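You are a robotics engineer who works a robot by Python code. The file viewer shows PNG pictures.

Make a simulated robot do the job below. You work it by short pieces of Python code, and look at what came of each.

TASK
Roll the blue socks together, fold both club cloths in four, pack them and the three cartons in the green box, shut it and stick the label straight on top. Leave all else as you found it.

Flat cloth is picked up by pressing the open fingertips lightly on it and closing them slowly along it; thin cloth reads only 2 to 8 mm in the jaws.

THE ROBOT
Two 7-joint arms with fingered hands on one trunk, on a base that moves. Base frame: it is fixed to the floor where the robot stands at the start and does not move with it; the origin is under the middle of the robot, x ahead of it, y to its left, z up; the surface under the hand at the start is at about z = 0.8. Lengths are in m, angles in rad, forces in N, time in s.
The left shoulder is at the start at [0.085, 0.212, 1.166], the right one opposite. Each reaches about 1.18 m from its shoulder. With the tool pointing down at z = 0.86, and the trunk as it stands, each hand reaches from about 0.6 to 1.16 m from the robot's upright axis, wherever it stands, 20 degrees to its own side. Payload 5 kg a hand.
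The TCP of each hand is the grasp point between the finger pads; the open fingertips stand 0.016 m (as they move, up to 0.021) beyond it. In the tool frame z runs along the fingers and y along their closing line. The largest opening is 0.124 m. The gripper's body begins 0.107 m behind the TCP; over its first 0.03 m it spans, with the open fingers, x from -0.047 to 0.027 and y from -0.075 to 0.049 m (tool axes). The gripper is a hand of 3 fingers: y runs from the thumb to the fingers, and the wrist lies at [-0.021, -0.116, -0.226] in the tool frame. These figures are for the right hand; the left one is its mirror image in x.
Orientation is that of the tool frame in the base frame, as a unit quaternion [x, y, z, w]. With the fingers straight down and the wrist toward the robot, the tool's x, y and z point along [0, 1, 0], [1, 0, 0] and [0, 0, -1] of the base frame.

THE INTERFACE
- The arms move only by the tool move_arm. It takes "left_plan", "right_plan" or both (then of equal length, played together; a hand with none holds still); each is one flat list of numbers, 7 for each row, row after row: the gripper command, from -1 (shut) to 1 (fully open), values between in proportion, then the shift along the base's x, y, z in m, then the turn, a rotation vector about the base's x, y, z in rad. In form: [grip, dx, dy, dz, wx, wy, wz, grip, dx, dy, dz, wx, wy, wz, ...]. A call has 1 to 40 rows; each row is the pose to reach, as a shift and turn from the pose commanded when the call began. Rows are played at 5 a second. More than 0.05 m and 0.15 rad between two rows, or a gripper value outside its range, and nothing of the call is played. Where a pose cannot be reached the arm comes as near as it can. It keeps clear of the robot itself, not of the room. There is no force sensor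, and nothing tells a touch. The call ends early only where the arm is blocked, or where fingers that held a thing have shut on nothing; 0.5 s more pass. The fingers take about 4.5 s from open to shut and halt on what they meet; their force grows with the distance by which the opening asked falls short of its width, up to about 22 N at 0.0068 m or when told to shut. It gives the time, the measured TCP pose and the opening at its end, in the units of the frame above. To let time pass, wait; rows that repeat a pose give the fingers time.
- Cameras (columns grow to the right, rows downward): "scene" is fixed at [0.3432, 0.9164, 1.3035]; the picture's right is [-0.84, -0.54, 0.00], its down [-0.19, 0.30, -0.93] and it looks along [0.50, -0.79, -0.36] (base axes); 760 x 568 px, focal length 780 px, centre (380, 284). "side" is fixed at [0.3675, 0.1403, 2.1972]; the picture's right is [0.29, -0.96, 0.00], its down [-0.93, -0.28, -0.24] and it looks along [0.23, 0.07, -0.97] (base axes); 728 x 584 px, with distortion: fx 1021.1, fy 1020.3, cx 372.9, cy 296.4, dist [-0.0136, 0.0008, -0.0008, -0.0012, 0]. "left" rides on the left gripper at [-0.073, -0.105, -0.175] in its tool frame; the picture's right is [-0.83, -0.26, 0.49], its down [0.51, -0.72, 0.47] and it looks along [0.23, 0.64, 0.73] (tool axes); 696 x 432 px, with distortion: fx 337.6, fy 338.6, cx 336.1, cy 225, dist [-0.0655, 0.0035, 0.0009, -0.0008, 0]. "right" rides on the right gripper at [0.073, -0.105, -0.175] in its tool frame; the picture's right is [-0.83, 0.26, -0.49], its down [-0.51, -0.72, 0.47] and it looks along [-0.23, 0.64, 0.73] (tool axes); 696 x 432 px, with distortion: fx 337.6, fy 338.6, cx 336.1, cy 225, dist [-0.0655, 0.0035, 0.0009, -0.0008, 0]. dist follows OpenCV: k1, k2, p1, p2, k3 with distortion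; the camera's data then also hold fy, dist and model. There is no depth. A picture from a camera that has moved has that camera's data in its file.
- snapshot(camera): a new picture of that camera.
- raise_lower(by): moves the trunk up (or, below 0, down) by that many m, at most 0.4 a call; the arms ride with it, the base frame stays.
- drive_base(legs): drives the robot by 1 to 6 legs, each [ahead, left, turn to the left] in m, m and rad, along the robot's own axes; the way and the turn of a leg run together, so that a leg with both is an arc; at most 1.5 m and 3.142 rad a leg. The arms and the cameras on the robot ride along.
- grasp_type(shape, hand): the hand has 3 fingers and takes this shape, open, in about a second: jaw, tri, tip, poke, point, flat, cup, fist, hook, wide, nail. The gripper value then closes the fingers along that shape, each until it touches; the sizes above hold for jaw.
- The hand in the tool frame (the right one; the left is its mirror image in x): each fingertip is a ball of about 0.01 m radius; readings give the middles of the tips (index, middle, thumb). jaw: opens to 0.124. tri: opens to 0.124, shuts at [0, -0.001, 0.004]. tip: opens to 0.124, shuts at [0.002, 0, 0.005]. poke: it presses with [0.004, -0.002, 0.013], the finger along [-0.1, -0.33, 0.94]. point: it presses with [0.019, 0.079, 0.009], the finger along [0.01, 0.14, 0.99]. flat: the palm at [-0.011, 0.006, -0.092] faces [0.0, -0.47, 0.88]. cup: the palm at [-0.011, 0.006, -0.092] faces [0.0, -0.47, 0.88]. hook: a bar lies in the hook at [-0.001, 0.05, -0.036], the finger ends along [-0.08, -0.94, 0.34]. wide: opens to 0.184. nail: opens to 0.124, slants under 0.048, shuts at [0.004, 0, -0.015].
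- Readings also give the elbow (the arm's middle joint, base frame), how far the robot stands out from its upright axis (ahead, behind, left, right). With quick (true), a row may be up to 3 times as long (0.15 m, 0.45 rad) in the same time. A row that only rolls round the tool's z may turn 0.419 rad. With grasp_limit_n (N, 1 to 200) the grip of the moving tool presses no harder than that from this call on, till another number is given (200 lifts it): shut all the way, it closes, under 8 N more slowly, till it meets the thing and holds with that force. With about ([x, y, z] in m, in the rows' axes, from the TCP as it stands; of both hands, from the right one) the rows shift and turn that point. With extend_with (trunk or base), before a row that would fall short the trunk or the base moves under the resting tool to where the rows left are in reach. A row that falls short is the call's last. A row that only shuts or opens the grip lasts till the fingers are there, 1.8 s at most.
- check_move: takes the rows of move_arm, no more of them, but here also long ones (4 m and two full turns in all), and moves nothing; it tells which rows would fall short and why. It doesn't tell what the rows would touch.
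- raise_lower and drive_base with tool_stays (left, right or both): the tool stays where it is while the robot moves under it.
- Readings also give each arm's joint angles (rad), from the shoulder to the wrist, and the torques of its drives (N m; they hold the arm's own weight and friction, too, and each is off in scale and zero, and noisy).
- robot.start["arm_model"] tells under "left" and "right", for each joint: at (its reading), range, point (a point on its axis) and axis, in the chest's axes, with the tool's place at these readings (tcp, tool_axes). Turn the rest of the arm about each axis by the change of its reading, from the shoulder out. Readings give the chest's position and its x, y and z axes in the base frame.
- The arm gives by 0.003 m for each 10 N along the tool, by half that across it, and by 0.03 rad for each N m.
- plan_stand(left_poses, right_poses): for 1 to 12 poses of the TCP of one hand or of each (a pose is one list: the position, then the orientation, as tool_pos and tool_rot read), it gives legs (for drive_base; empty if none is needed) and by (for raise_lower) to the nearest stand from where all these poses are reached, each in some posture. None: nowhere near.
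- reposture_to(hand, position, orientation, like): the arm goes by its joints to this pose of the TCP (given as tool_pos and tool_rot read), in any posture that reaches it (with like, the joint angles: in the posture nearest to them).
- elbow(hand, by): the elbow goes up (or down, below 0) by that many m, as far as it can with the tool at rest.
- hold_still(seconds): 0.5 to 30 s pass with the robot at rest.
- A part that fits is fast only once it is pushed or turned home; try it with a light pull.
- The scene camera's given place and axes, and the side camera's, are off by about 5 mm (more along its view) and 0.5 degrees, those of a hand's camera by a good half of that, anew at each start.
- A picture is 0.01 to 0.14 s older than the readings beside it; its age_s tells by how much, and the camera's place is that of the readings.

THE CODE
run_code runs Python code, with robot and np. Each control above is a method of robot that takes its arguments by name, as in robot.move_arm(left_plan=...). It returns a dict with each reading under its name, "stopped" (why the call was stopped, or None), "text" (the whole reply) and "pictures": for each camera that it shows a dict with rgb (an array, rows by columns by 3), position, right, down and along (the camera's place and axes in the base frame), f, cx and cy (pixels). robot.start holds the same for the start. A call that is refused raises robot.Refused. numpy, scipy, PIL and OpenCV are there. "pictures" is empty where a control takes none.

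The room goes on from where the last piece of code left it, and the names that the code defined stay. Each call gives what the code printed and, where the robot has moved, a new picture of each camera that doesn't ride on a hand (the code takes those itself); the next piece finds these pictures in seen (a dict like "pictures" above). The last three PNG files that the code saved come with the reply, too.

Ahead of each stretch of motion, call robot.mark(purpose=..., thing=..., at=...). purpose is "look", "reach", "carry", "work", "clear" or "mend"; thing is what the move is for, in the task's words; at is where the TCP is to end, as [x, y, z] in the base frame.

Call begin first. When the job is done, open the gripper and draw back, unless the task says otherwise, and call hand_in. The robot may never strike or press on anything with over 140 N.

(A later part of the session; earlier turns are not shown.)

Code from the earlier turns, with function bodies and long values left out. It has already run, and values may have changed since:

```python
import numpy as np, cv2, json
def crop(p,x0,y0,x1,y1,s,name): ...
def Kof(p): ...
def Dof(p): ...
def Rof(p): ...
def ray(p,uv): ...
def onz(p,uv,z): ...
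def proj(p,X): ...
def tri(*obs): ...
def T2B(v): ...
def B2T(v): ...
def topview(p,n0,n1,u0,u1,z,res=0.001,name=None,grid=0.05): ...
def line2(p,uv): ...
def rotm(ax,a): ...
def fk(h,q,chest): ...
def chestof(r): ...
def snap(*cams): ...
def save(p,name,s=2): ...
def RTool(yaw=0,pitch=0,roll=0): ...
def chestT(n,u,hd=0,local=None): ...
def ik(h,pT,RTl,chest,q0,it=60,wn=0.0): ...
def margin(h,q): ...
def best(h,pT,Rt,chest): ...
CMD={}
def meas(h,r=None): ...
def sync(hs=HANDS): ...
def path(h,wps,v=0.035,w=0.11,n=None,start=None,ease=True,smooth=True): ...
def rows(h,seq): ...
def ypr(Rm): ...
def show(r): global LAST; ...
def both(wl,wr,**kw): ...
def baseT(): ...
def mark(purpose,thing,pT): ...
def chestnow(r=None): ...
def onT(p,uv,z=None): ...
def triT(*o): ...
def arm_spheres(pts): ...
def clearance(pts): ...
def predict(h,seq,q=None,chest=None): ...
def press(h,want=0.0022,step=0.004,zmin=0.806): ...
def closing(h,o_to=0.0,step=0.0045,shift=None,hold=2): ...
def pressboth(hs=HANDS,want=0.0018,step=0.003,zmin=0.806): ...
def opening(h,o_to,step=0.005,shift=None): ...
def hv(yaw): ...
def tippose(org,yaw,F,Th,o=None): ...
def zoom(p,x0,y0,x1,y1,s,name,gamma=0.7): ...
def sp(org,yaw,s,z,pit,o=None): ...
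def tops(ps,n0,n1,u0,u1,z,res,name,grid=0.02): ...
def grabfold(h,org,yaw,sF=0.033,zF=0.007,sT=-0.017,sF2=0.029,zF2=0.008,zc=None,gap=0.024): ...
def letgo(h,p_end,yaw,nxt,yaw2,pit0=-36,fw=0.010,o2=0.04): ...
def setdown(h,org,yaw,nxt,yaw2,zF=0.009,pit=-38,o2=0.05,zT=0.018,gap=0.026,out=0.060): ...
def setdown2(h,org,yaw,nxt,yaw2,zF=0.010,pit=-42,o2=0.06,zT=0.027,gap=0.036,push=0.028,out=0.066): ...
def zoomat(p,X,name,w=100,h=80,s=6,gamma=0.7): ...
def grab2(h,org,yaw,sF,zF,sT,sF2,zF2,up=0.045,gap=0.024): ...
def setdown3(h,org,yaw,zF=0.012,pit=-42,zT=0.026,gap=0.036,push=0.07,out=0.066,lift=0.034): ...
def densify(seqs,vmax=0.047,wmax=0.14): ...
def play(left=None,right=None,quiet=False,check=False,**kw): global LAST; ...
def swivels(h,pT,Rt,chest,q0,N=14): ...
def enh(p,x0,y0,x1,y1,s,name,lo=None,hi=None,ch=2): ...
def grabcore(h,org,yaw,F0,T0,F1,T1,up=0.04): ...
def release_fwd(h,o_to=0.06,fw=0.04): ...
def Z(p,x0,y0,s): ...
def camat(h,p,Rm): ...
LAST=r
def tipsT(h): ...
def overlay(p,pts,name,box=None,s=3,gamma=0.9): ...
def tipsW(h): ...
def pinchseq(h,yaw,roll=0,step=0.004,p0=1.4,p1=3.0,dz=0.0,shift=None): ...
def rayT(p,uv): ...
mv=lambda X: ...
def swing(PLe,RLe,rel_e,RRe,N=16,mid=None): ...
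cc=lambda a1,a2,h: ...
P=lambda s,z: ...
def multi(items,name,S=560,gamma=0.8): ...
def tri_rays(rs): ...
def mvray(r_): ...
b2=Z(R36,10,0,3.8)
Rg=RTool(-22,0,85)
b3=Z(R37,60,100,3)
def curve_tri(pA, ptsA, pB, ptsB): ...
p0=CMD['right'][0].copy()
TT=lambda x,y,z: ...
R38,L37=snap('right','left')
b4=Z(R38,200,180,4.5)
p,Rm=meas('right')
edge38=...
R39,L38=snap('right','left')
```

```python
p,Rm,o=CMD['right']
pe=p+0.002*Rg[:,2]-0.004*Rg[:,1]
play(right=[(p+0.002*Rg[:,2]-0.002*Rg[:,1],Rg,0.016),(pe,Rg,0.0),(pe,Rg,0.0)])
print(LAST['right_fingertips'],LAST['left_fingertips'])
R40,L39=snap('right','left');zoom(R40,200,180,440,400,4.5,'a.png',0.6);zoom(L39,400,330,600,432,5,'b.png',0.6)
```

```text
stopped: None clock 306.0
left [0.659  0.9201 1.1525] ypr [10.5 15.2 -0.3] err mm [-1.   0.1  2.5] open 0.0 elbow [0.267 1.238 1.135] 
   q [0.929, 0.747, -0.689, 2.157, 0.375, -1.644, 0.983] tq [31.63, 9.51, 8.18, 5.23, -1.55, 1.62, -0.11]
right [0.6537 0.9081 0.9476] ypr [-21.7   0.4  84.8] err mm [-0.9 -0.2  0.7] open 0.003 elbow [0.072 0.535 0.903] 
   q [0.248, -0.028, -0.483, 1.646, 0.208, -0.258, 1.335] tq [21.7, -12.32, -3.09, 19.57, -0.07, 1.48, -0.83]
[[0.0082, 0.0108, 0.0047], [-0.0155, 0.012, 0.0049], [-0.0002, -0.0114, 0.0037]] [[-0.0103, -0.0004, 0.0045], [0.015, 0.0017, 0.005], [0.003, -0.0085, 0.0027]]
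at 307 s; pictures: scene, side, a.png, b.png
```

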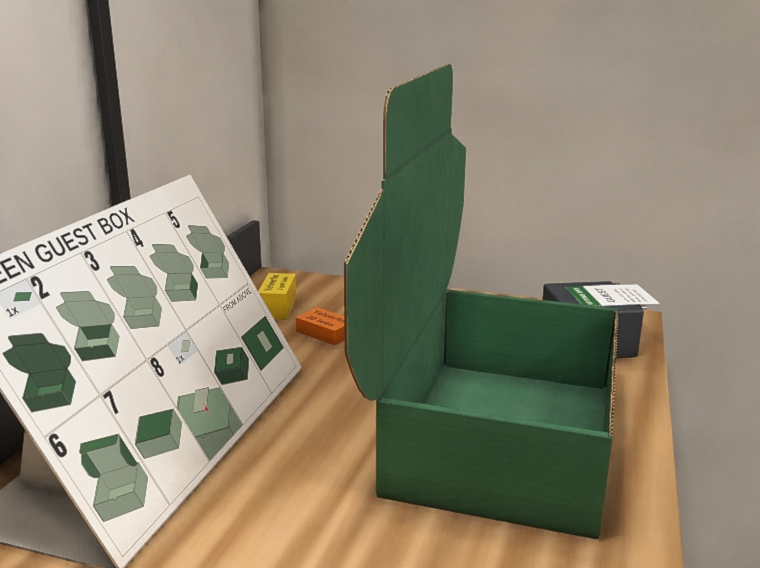

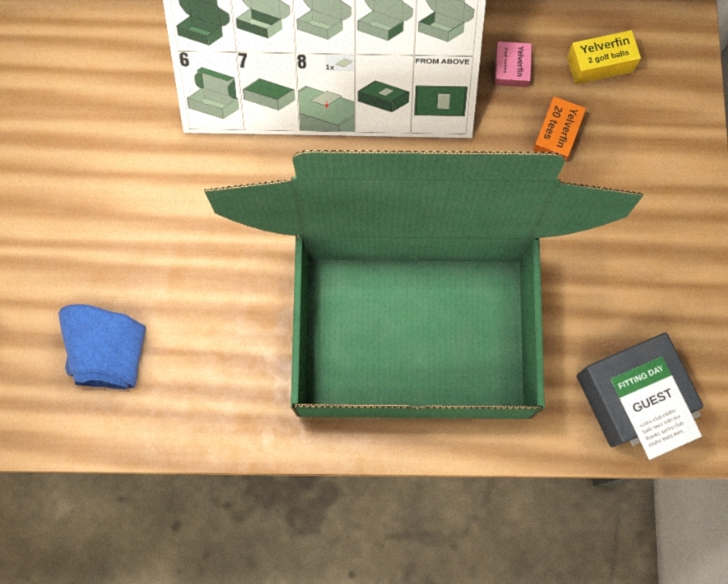

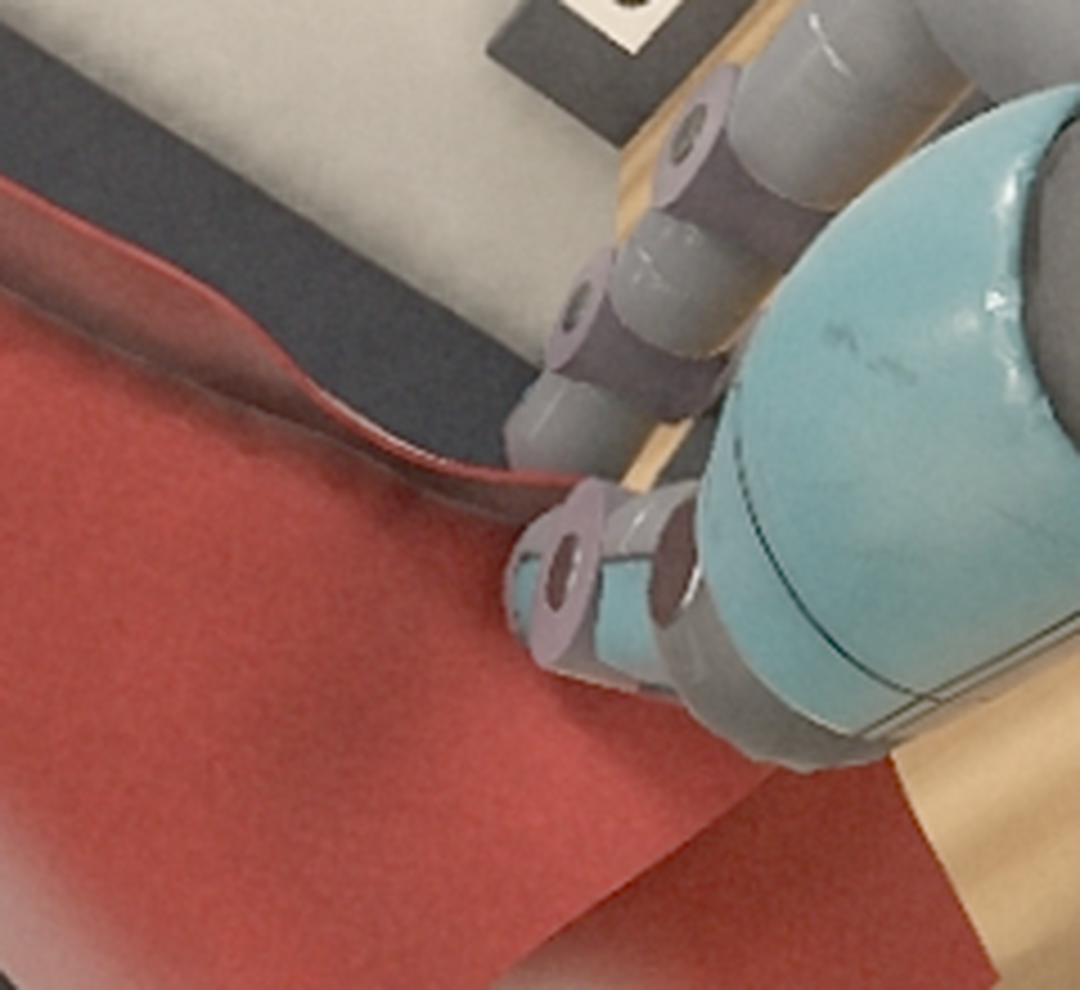

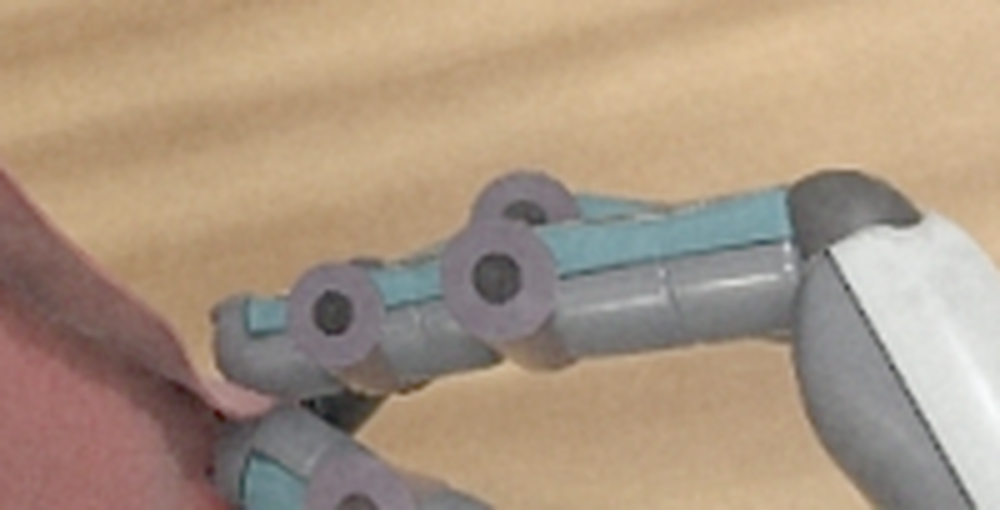

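```python
play(right=[tuple(CMD['right'])]*2,quiet=True);print(LAST['right_fingertips'],LAST['right_opening'])
pl=swing((0.57,0.98,1.09),RTool(-15,10,0),np.array([0,-0.198,0]),RTool(5,8,0),N=20)
predict('left',pl['left']);predict('right',pl['right'])
mark('work','red club cloth',(0.57,0.782,1.09))
r=play(**pl)
R41,L40=snap('right','left');save(L40,'a.png',2);save(R41,'b.png',2);print(LAST['right_fingertips'],LAST['left_fingertips'])
```

```text
[[0.0147, -0.001, 0.0042], [-0.0152, 0.0012, 0.0045], [-0.0013, -0.0072, 0.0039]] 0.0
left q [ 0.67  1.12 -0.56  2.26  0.79 -1.15  0.67] elbow [0.127 1.351 1.194] err 0.0002 margin 0.26 {}
right q [ 0.84  0.25 -0.84  2.14  0.14 -1.85  0.84] elbow [0.31  0.415 1.028] err 0.0003 margin 0.16 {'table': 0.083}
stopped: None clock 316.1
left [0.5689 0.9802 1.0923] ypr [-14.3  10.2  -0. ] err mm [-1.1  0.2  2.3] open 0.0 elbow [0.127 1.351 1.195] 
   q [0.667, 1.121, -0.562, 2.264, 0.777, -1.155, 0.684] tq [22.82, 16.9, 9.94, 2.52, -1.35, 1.5, -0.21]
right [0.5693 0.7819 1.0908] ypr [ 4.6  8.1 -0.3] err mm [-0.7 -0.1  0.8] open 0.0 elbow [0.319 0.406 1.04 ] 
   q [0.869, 0.267, -0.873, 2.14, 0.164, -1.854, 0.89] tq [30.94, -2.82, 8.28, 11.66, -1.44, 0.08, -0.86]
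[[0.0074, 0.0014, 0.0049], [-0.016, 0.0029, 0.0051], [-0.003, -0.0081, 0.0047]] [[-0.0087, -0.001, 0.0037], [0.0148, 0.0028, 0.0049], [0.0033, -0.0084, 0.0031]]
at 317 s; pictures: scene, side, a.png, b.png
```

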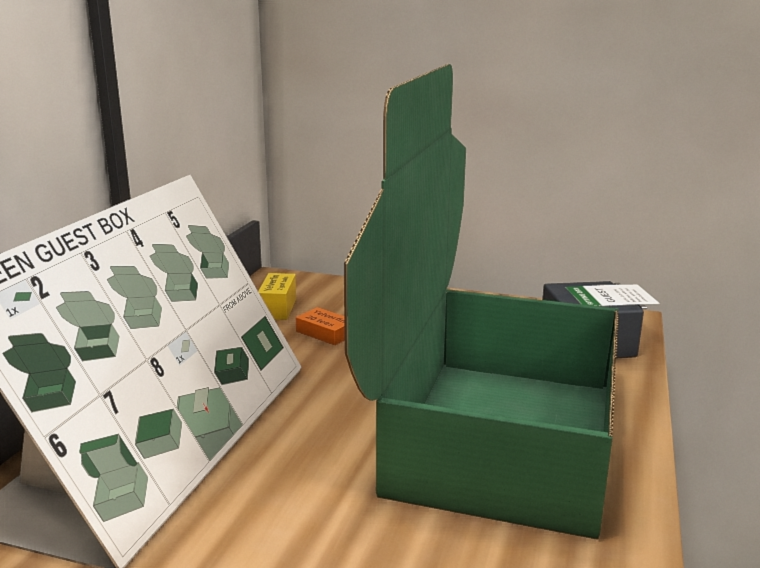

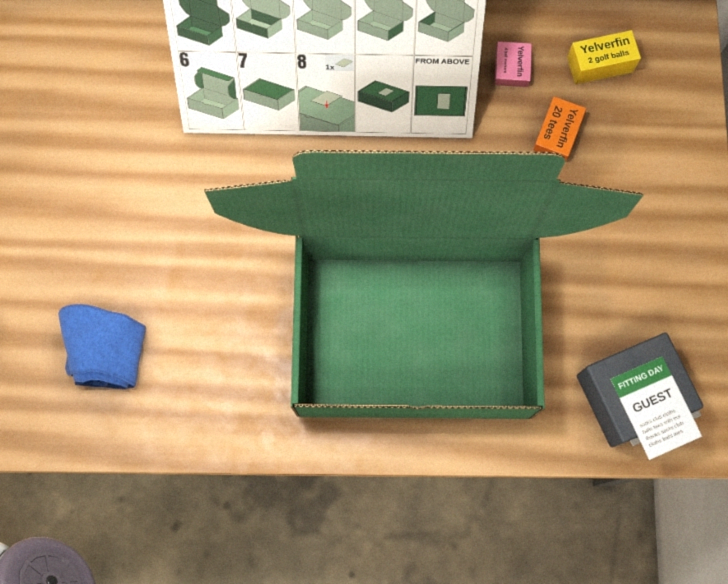

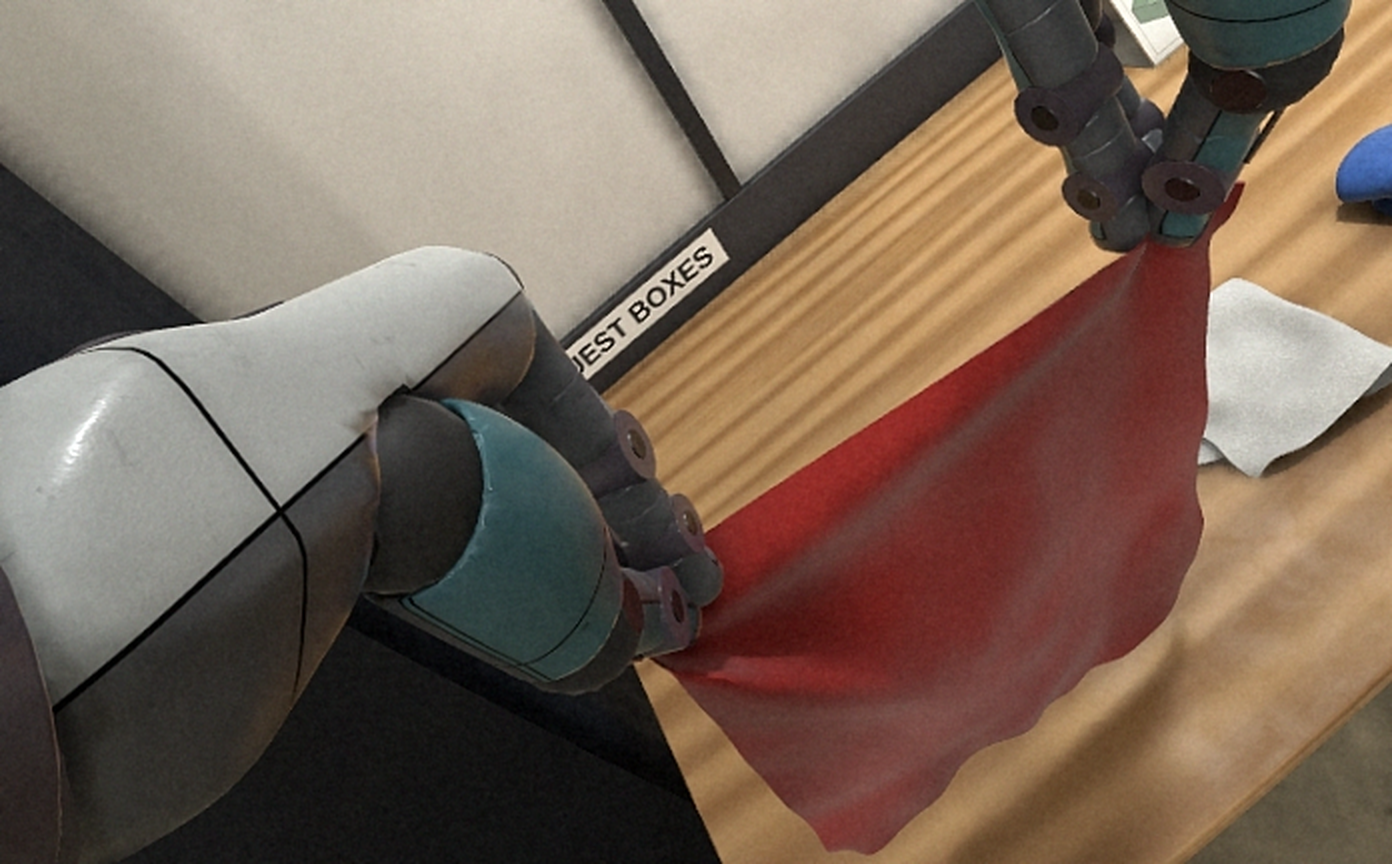

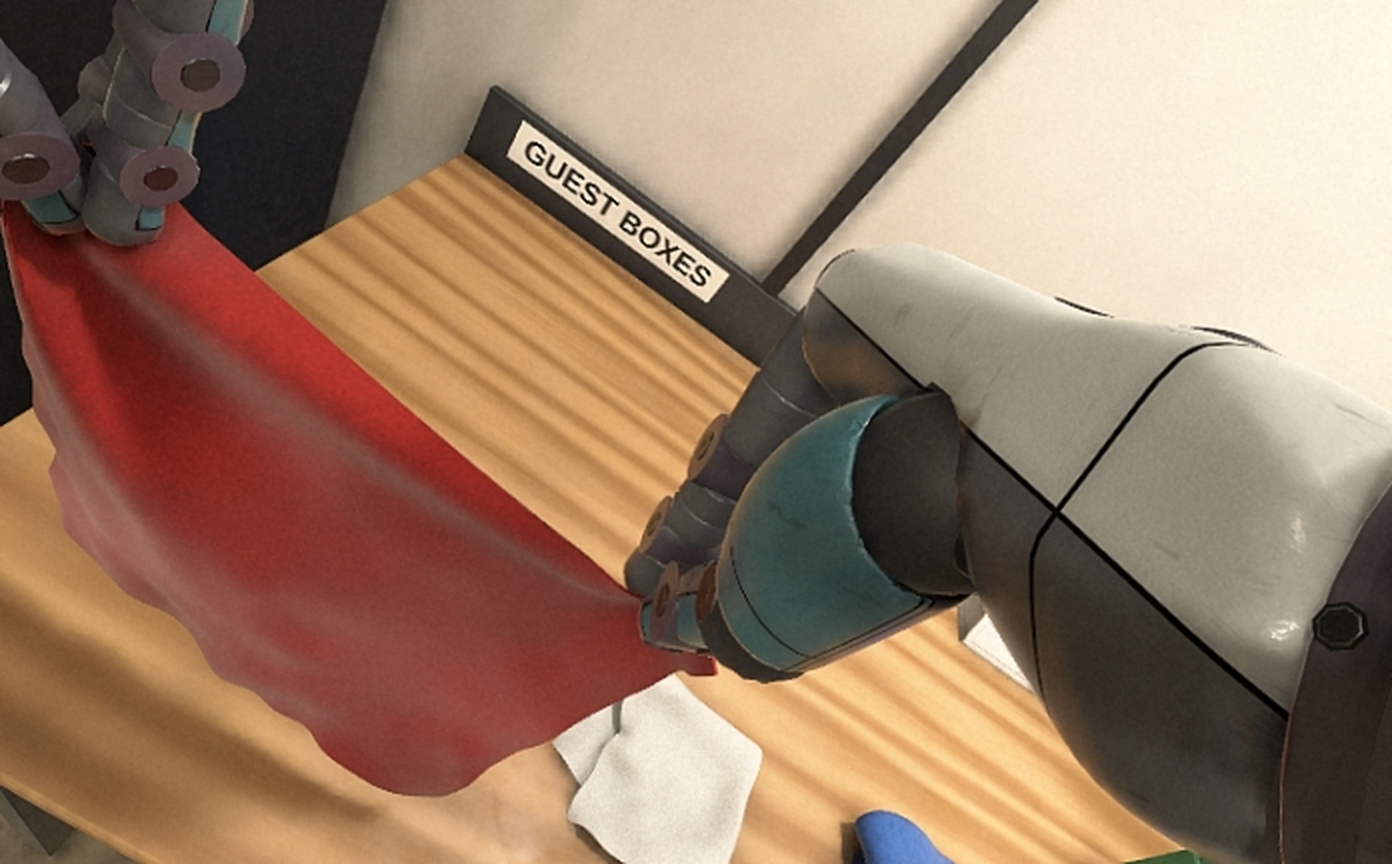

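```python
R41,L40=snap('right','left')
zoom(L40,310,80,640,432,3,'a.png',0.6);zoom(R41,0,90,380,410,3,'b.png',0.6)
```

```text
at 319 s; pictures: a.png, b.png
```

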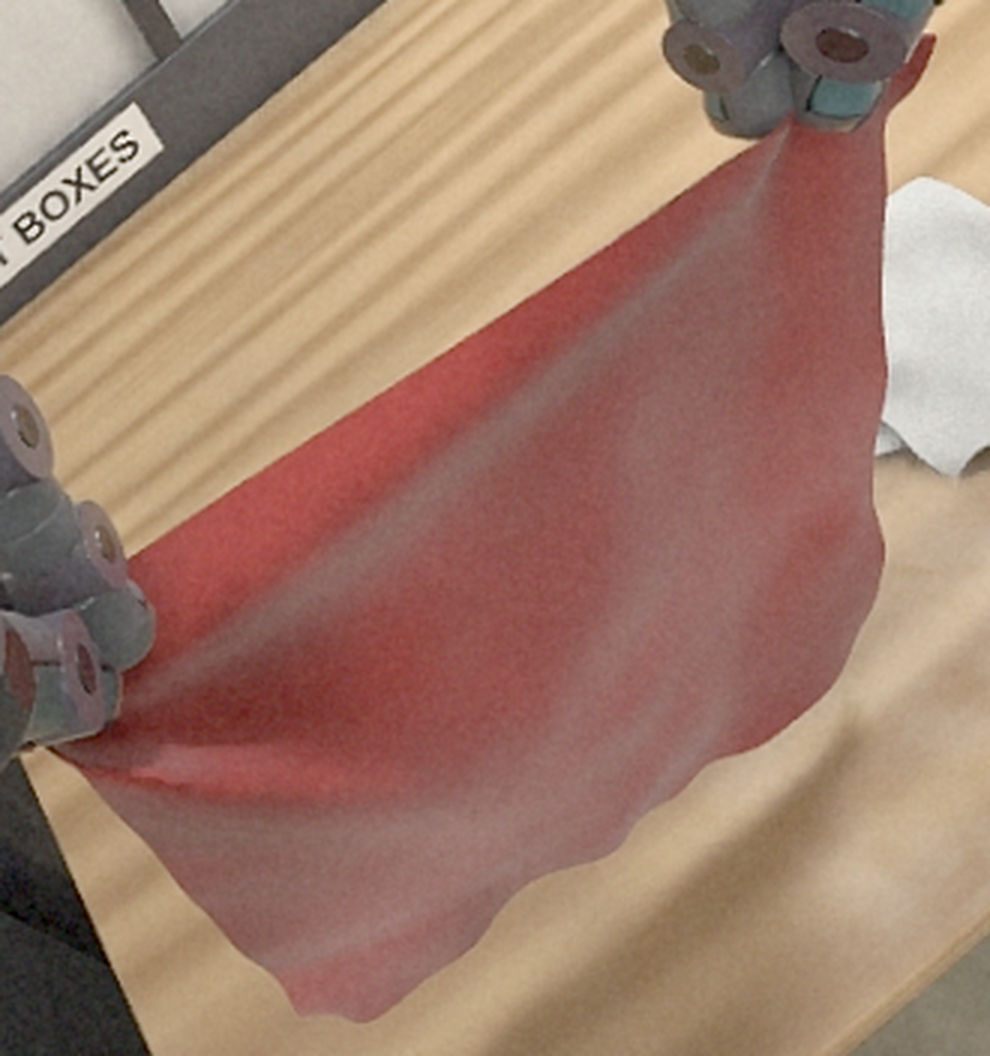

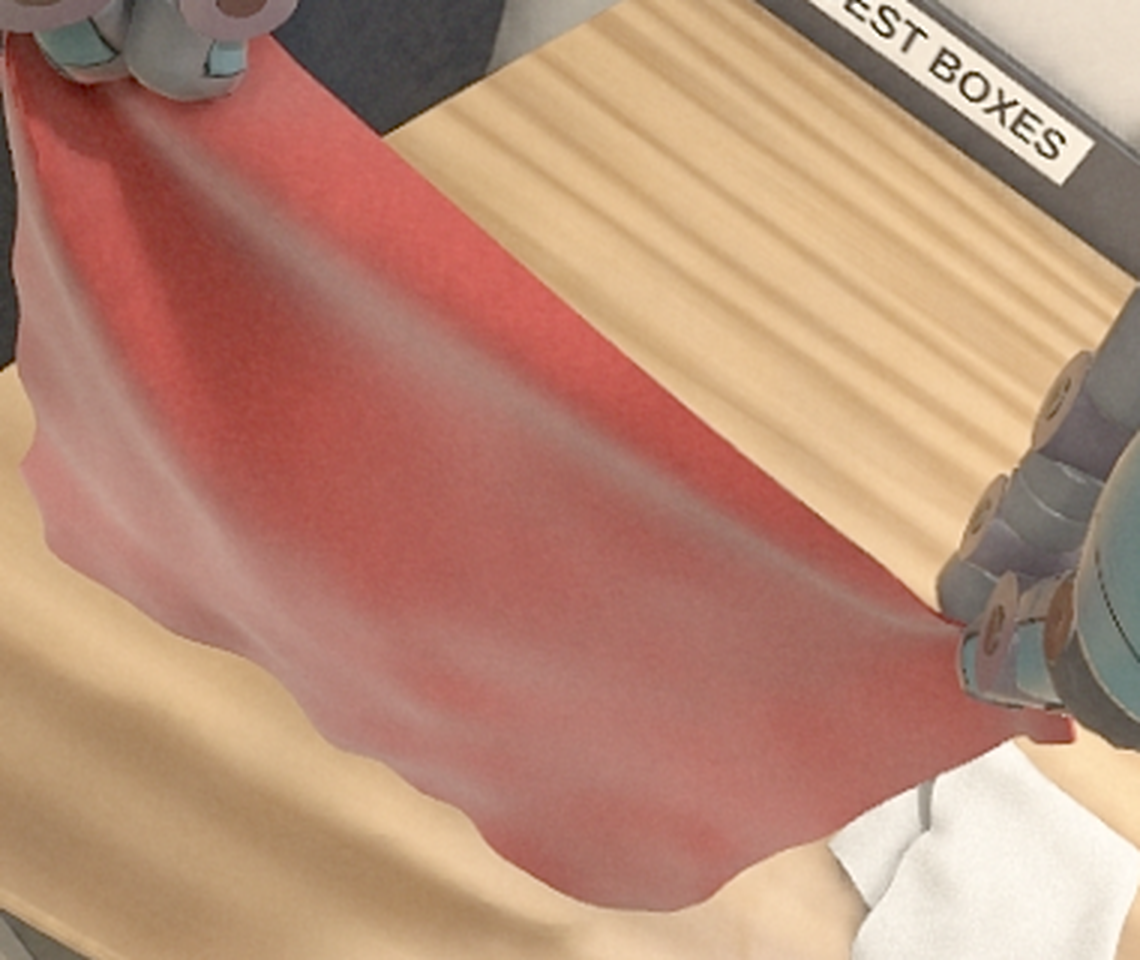

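```python
a=Z(L40,310,80,3);b=Z(R41,0,90,3)
bot=[(15,360),(33,420),(20,462),(47,545),(110,585),(175,635),(255,658),(335,745),(390,765),(455,800),(500,855),(570,900),(630,912),(690,905),(730,875),(790,848),(835,832),(920,780),(1010,738)]
for X,e,q in curve_tri(a,[(235,945),(285,985),(300,1012),(365,1022),(475,945),(530,882),(620,845),(705,762),(780,735),(840,675),(884,560),(872,480),(886,380),(888,200)],b,bot): print(np.round(X,3),e,np.round(q))
print('tab',triT(a(928,35),b(1070,742)))
```

```text
[0.555 1.011 0.974] 0.0 [ 17. 366.]
[0.555 1.013 0.935] 0.0 [ 25. 446.]
[0.558 1.02  0.906] 0.0001 [ 26. 479.]
[0.568 1.016 0.836] 0.0 [ 86. 570.]
[0.619 0.974 0.684] 0.0 [280. 685.]
[0.562 0.936 0.858] 0.0001 [277. 682.]
[0.642 0.877 0.598] 0.0001 [455. 800.]
[0.562 0.859 0.84 ] 0.0001 [467. 815.]
[0.576 0.814 0.768] 0.0 [553. 889.]
[0.544 0.814 0.874] 0.0004 [570. 900.]
[0.498 0.849 1.042] 0.0 [478. 828.]
[0.478 0.876 1.118] 0.0 [277. 682.]
[0.465 0.888 1.159] 0.0 [ 38. 516.]
[0.465 0.887 1.18 ] 0.0 [ 16. 364.]
tab (array([0.5585, 0.7549, 1.0761]), [0.0007, 0.0007])
at 319 s; pictures: none, as the robot has not moved
```

```python
def pair(n,z,uL,d,Rl,Rr): return ((n,uL,z),Rl,None),((n,uL-d,z),Rr,None)
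W=[pair(0.70,1.092,0.98,0.198,RTool(-15,10,0),RTool(5,8,0)),pair(0.765,1.068,0.98,0.198,RTool(-15,10,0),RTool(5,8,0)),
   pair(0.745,1.03,0.98,0.199,RTool(-15,10,0),RTool(5,8,0)),pair(0.665,0.965,0.98,0.2,RTool(-15,10,0),RTool(5,10,0)),pair(0.572,0.90,0.98,0.2,RTool(-15,12,0),RTool(5,12,0))]
pl=both([w[0] for w in W],[w[1] for w in W],v=0.022)
predict('left',pl['left']);predict('right',pl['right'])
mark('work','red club cloth',(0.572,0.78,0.90))
r=play(**pl)
R42,L41=snap('right','left');save(L41,'a.png',2);save(R42,'b.png',2)
tops([L41,R42],0.55,0.82,0.72,1.06,0.804,0.0006,'c.png');print(LAST['right_fingertips'],LAST['left_fingertips'])
```

```text
left q [ 0.38  1.01 -0.63  2.08  0.44 -0.84  0.69] elbow [0.081 1.323 1.118] err 0.0003 margin 0.29 {}
right q [ 0.62  0.36 -0.98  1.99 -0.1  -1.44  0.97] elbow [0.218 0.367 0.975] err 0.0003 margin 0.18 {}
stopped: None clock 324.2
left [0.5708 0.9795 0.9027] ypr [-14.6  12.2  -0.2] err mm [-1.2 -0.5  2.7] open 0.0 elbow [0.081 1.323 1.119] 
   q [0.384, 1.014, -0.63, 2.087, 0.435, -0.848, 0.7] tq [21.62, 19.2, 9.43, 6.27, -1.33, 1.18, -0.28]
right [0.5702 0.7797 0.9007] ypr [ 4.6 11.8  0.1] err mm [-1.8 -0.3  0.7] open 0.0 elbow [0.217 0.367 0.976] 
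   q [0.614, 0.354, -0.984, 1.993, -0.096, -1.449, 0.976] tq [26.03, -2.08, 8.01, 15.19, -1.69, -0.11, -0.94]
[[0.0074, 0.0014, 0.0049], [-0.016, 0.0029, 0.0051], [-0.003, -0.0081, 0.0047]] [[-0.0087, -0.001, 0.0037], [0.0148, 0.0028, 0.0049], [0.0033, -0.0084, 0.0031]]
at 324 s; pictures: scene, side, b.png, _t.png, c.png
```

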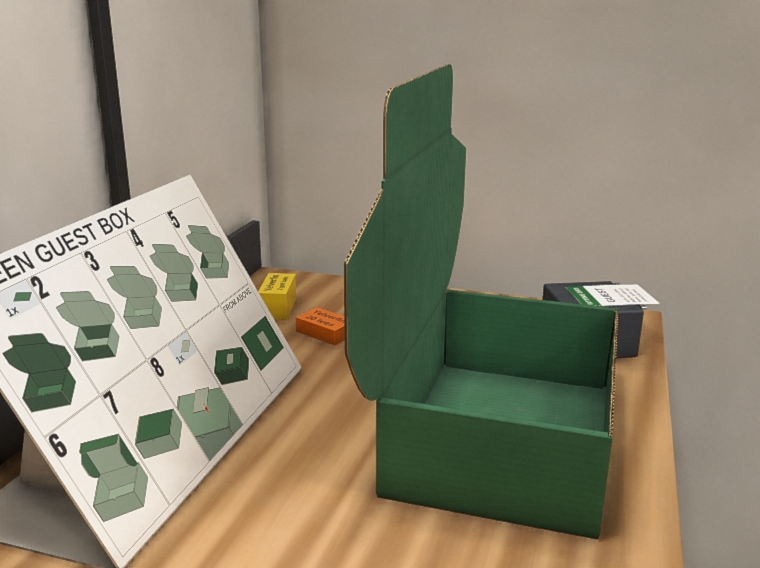

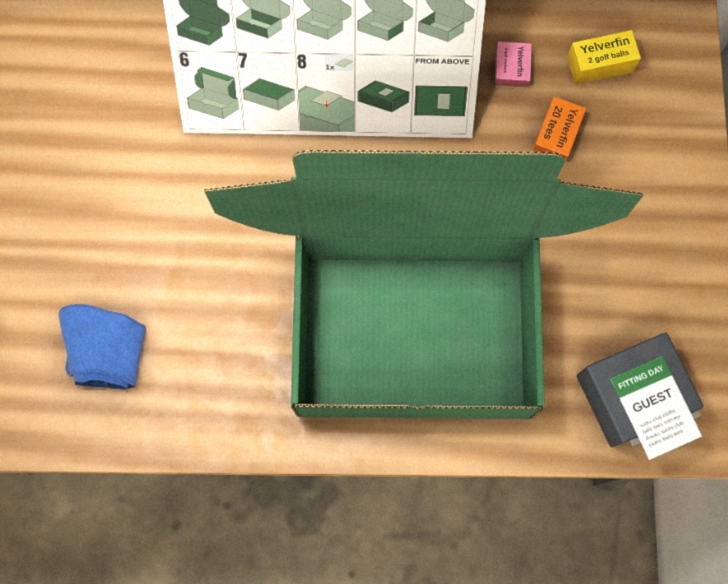

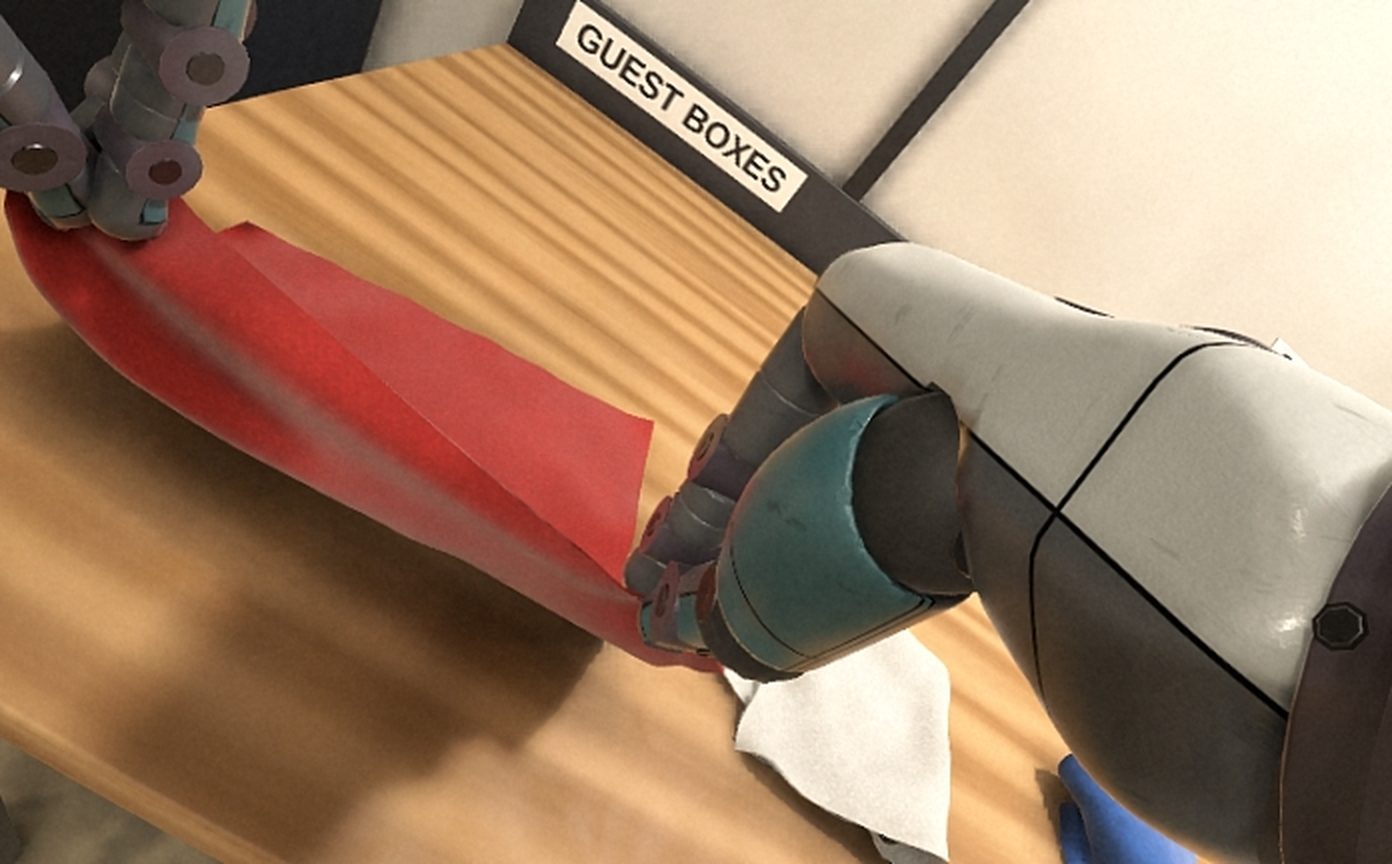

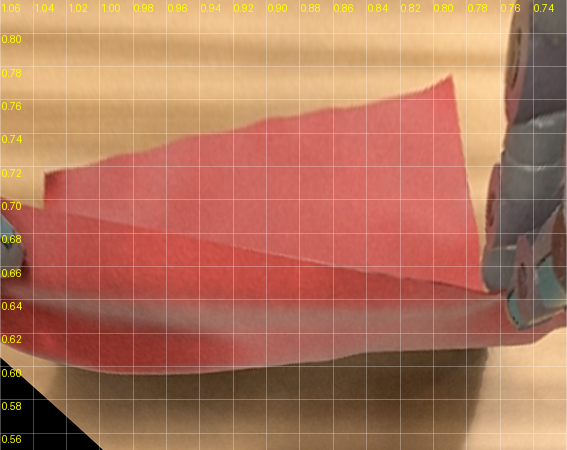

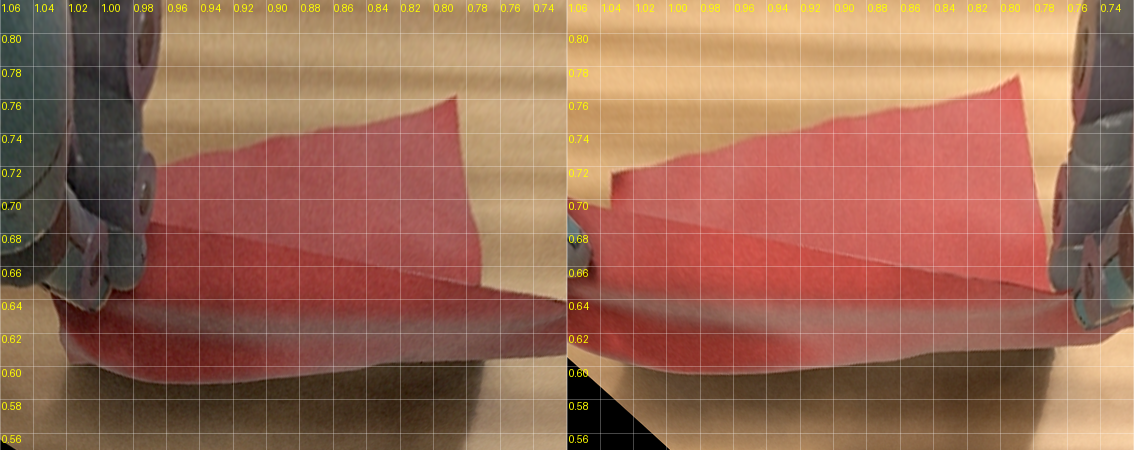

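```python
save(L41,'a.png',2);zoom(R42,0,50,200,220,5,'b.png',0.6)
a=Z(L41,0,0,2);b=Z(R42,0,0,2)
ed=[(178,196),(240,255),(400,392),(520,497),(620,582)]
```

```text
at 324 s; pictures: a.png, b.png
```

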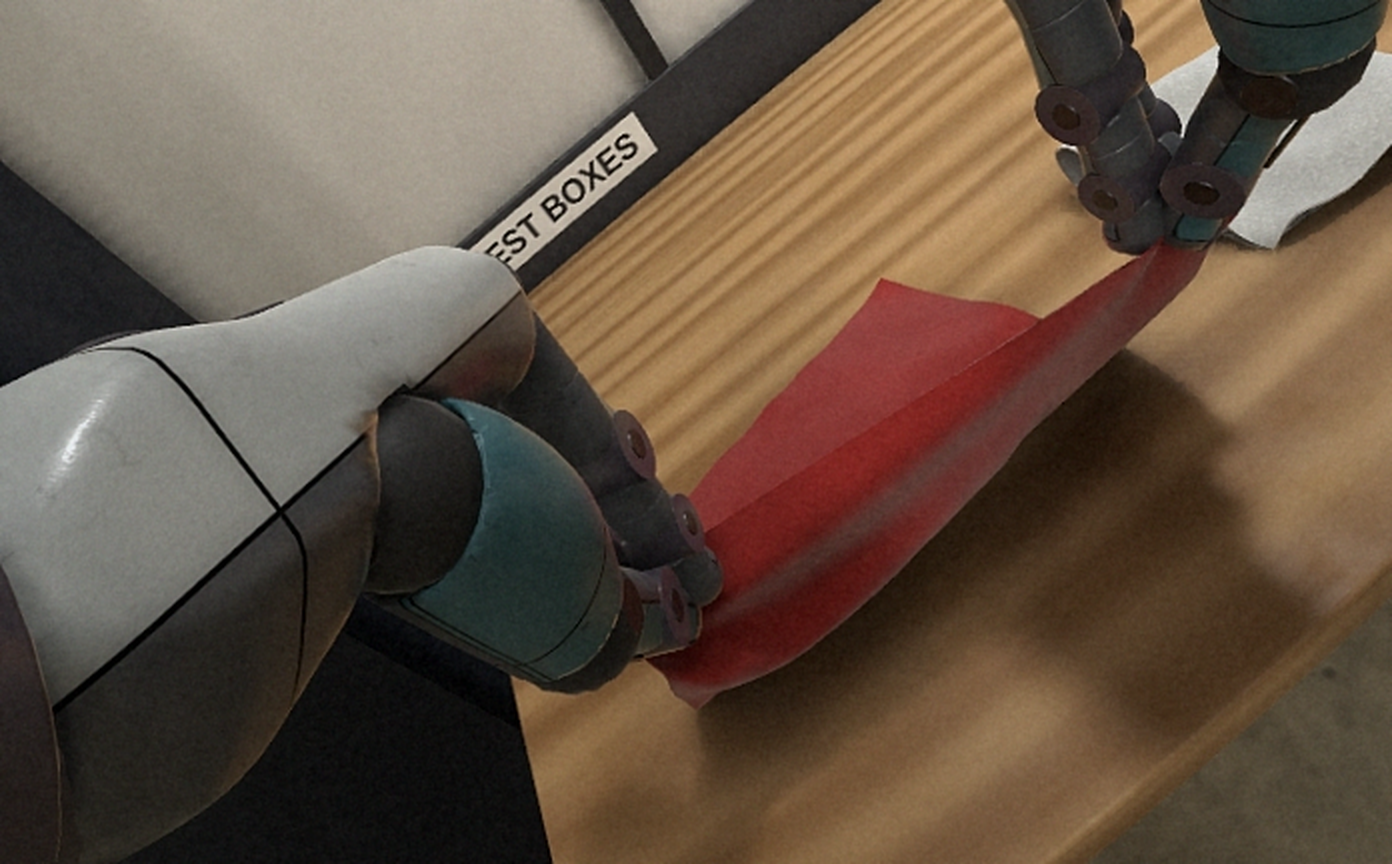

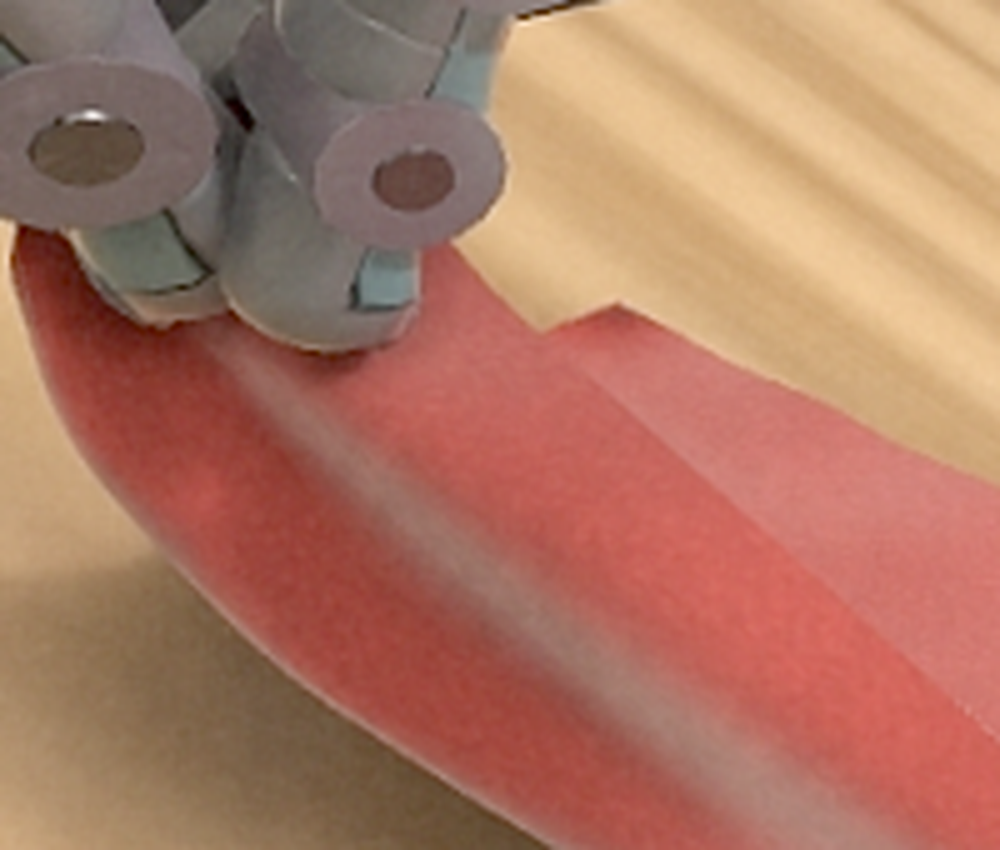

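```python
B0=np.array([0.768,0.788,0.802]);th=np.radians(11)
e2=np.array([np.cos(th),np.sin(th),0]);e1=np.array([-np.sin(th),np.cos(th),0])
wl=[(cc(0.225,-0.125,0.080),RTool(-10,8,0),None),(cc(0.223,-0.094,0.058),RTool(-4,3,0),None),(cc(0.221,-0.070,0.038),RTool(0,0,0),None)]
wr=[(cc(0.028,-0.130,0.098),RTool(9,2,0),None),(cc(0.027,-0.070,0.072),RTool(12,-10,0),None),(cc(0.027,-0.026,0.040),RTool(14,-18,0),None)]
n=12
pl=dict(left=path('left',wl,n=n),right=path('right',wr,n=n))
print([float(round(np.linalg.norm(a_[0]-b_[0]),3)) for a_,b_ in zip(pl['left'],pl['right'])])
predict('left',pl['left']);predict('right',pl['right'])
mark('work','red club cloth',cc(0.027,-0.018,0.024))
r=play(**pl)
R43,L42=snap('right','left');save(L42,'a.png',2);save(R43,'b.png',2)
tops([L42,R43],0.55,0.82,0.72,1.06,0.804,0.0006,'c.png')
```

```text
[0.199, 0.199, 0.198, 0.198, 0.198, 0.198, 0.198, 0.198, 0.198, 0.199, 0.199, 0.199]
left q [ 0.58  0.78 -0.7   1.77  0.47 -1.11  0.71] elbow [0.166 1.249 1.065] err 0.0003 margin 0.45 {}
right q [ 0.98  0.08 -0.89  1.13  0.51 -1.39  0.5 ] elbow [0.362 0.496 1.073] err 0.0 margin 0.48 {}
stopped: None clock 327.2
left [0.6566 0.9915 0.8421] ypr [0.4 0.  0.2] err mm [-0.5 -0.   2.1] open 0.0 elbow [0.165 1.248 1.063] 
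   q [0.581, 0.775, -0.684, 1.777, 0.459, -1.122, 0.714] tq [27.83, 15.08, 8.43, 8.51, -0.91, 1.37, -0.22]
right [0.7366 0.8096 0.8424] ypr [ 13.7 -18.   -0.1] err mm [-0.7  0.1  0.4] open 0.0 elbow [0.36  0.499 1.07 ] 
   q [0.974, 0.072, -0.874, 1.138, 0.487, -1.396, 0.501] tq [42.56, -7.32, 7.68, 15.36, -0.77, 0.14, -0.8]
at 327 s; pictures: scene, side, b.png, _t.png, c.png
```

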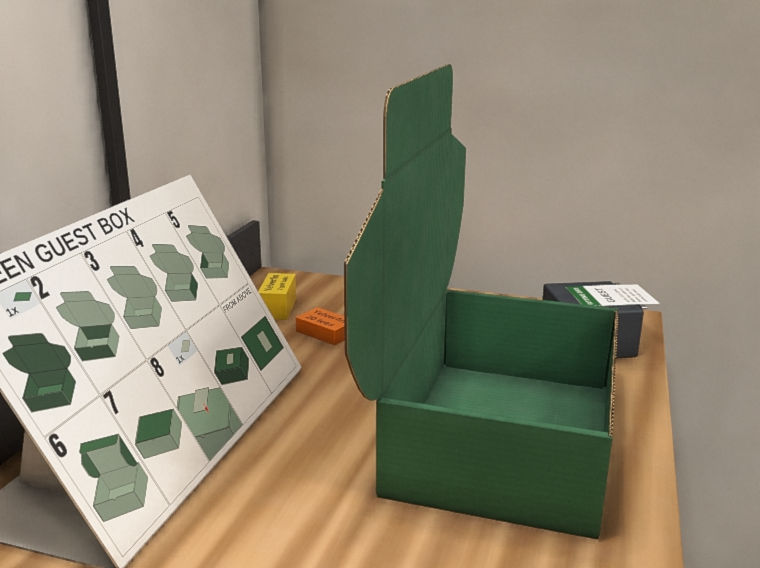

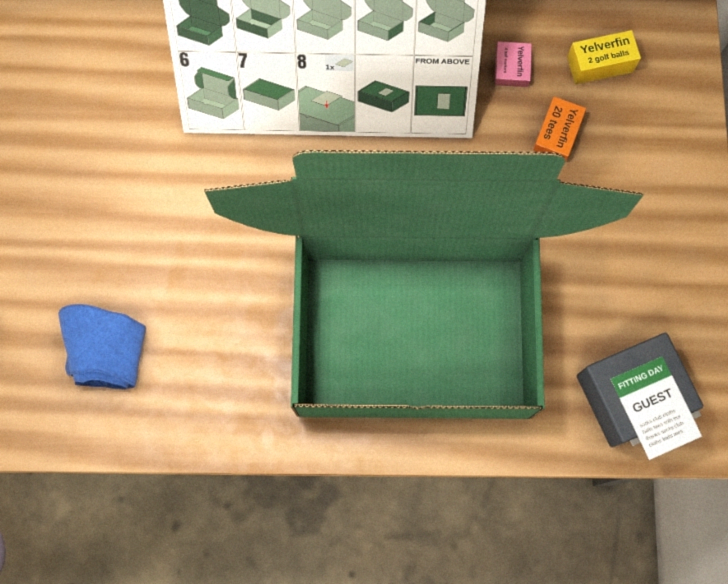

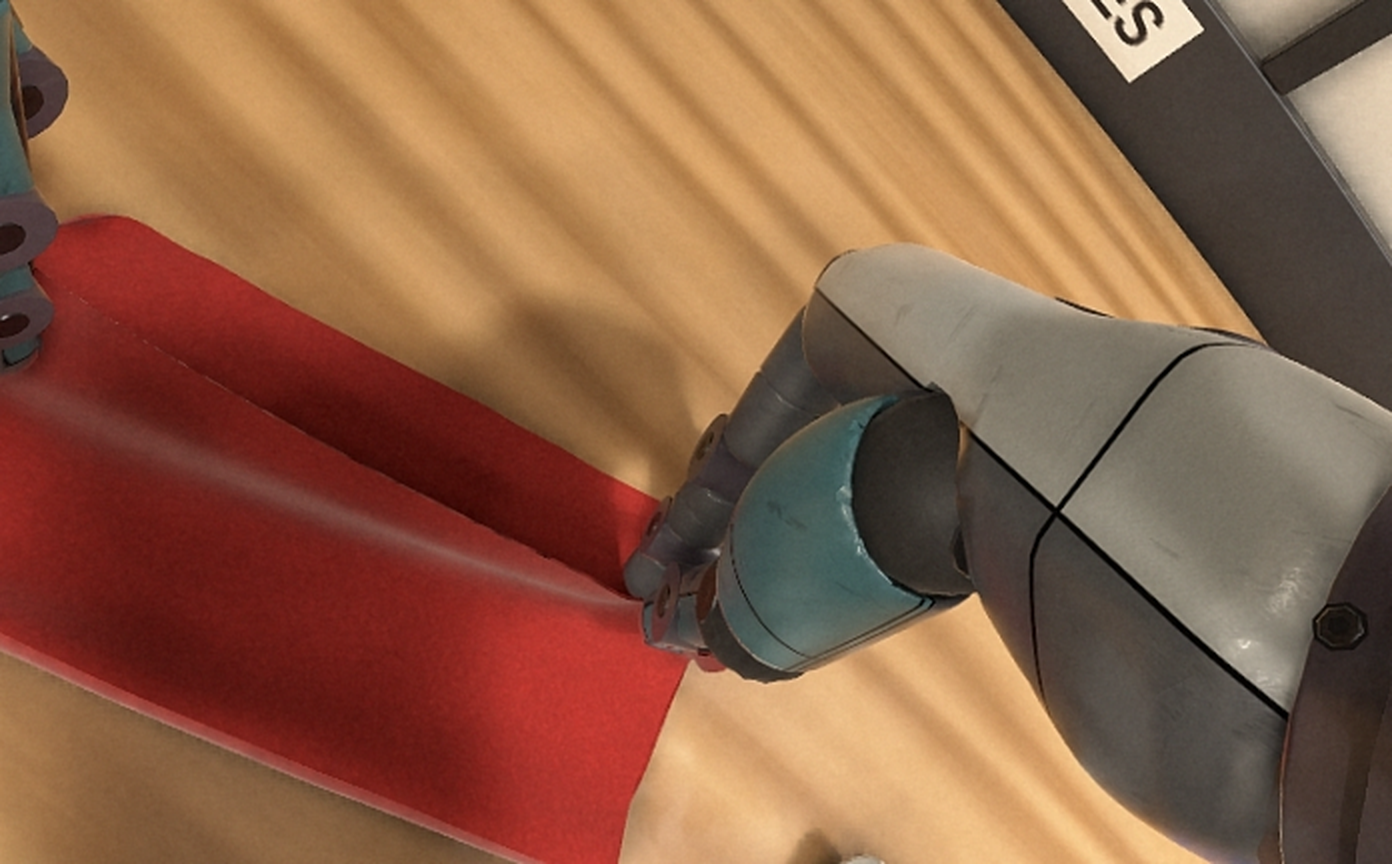

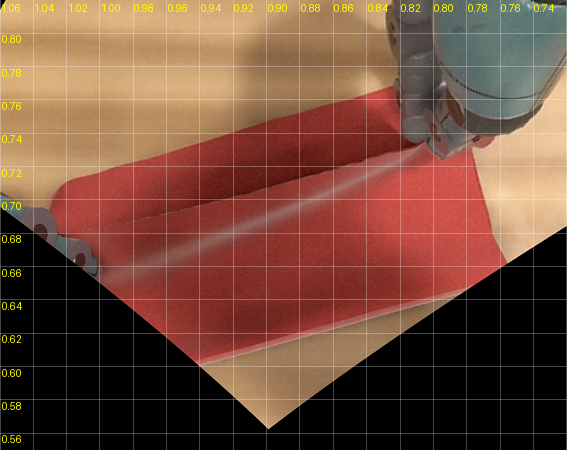

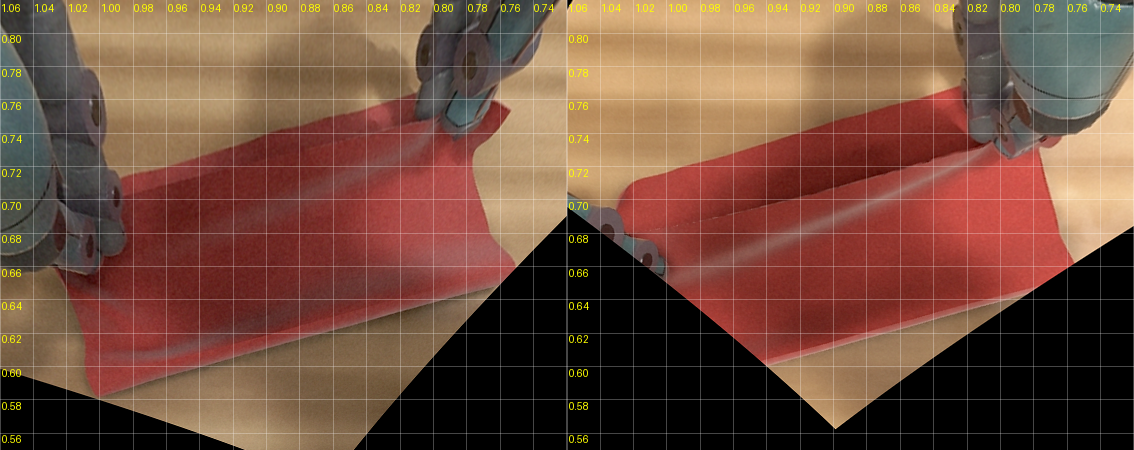

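```python
h15=hv(15)
pl_=CMD['left'][0]+0.021*h15;pl_[2]=0.8195;pr_=CMD['right'][0]+0.013*h15;pr_[2]=0.8265
mark('work','red club cloth',pr_)
play(**both([(pl_-0.003*h15+[0,0,0.009],None,None),(pl_,RTool(3,0,0),None)],[(pr_-0.003*h15+[0,0,0.007],None,None),(pr_,RTool(16,-22,0),None)],v=0.007))
R44,L43=snap('right','left');save(L43,'a.png',2);save(R44,'b.png',2)
tops([L43,R44],0.55,0.82,0.72,1.06,0.804,0.0006,'c.png')
```

```text
stopped: None clock 329.0
left [0.6766 0.9972 0.8216] ypr [ 3.4 -0.3 -0.2] err mm [-0.8  0.2  2.1] open 0.0 elbow [0.175 1.231 1.053] 
   q [0.593, 0.731, -0.682, 1.693, 0.428, -1.107, 0.73] tq [28.99, 13.8, 8.94, 8.67, -1.06, 1.39, -0.27]
right [0.749  0.8132 0.8273] ypr [ 16.  -22.   -0.2] err mm [-0.8  0.3  0.8] open 0.0 elbow [0.374 0.527 1.088] 
   q [1.023, 0.014, -0.871, 0.97, 0.536, -1.375, 0.405] tq [42.78, -6.78, 5.72, 15.61, -0.7, -0.08, -0.84]
at 329 s; pictures: scene, side, b.png, _t.png, c.png
```

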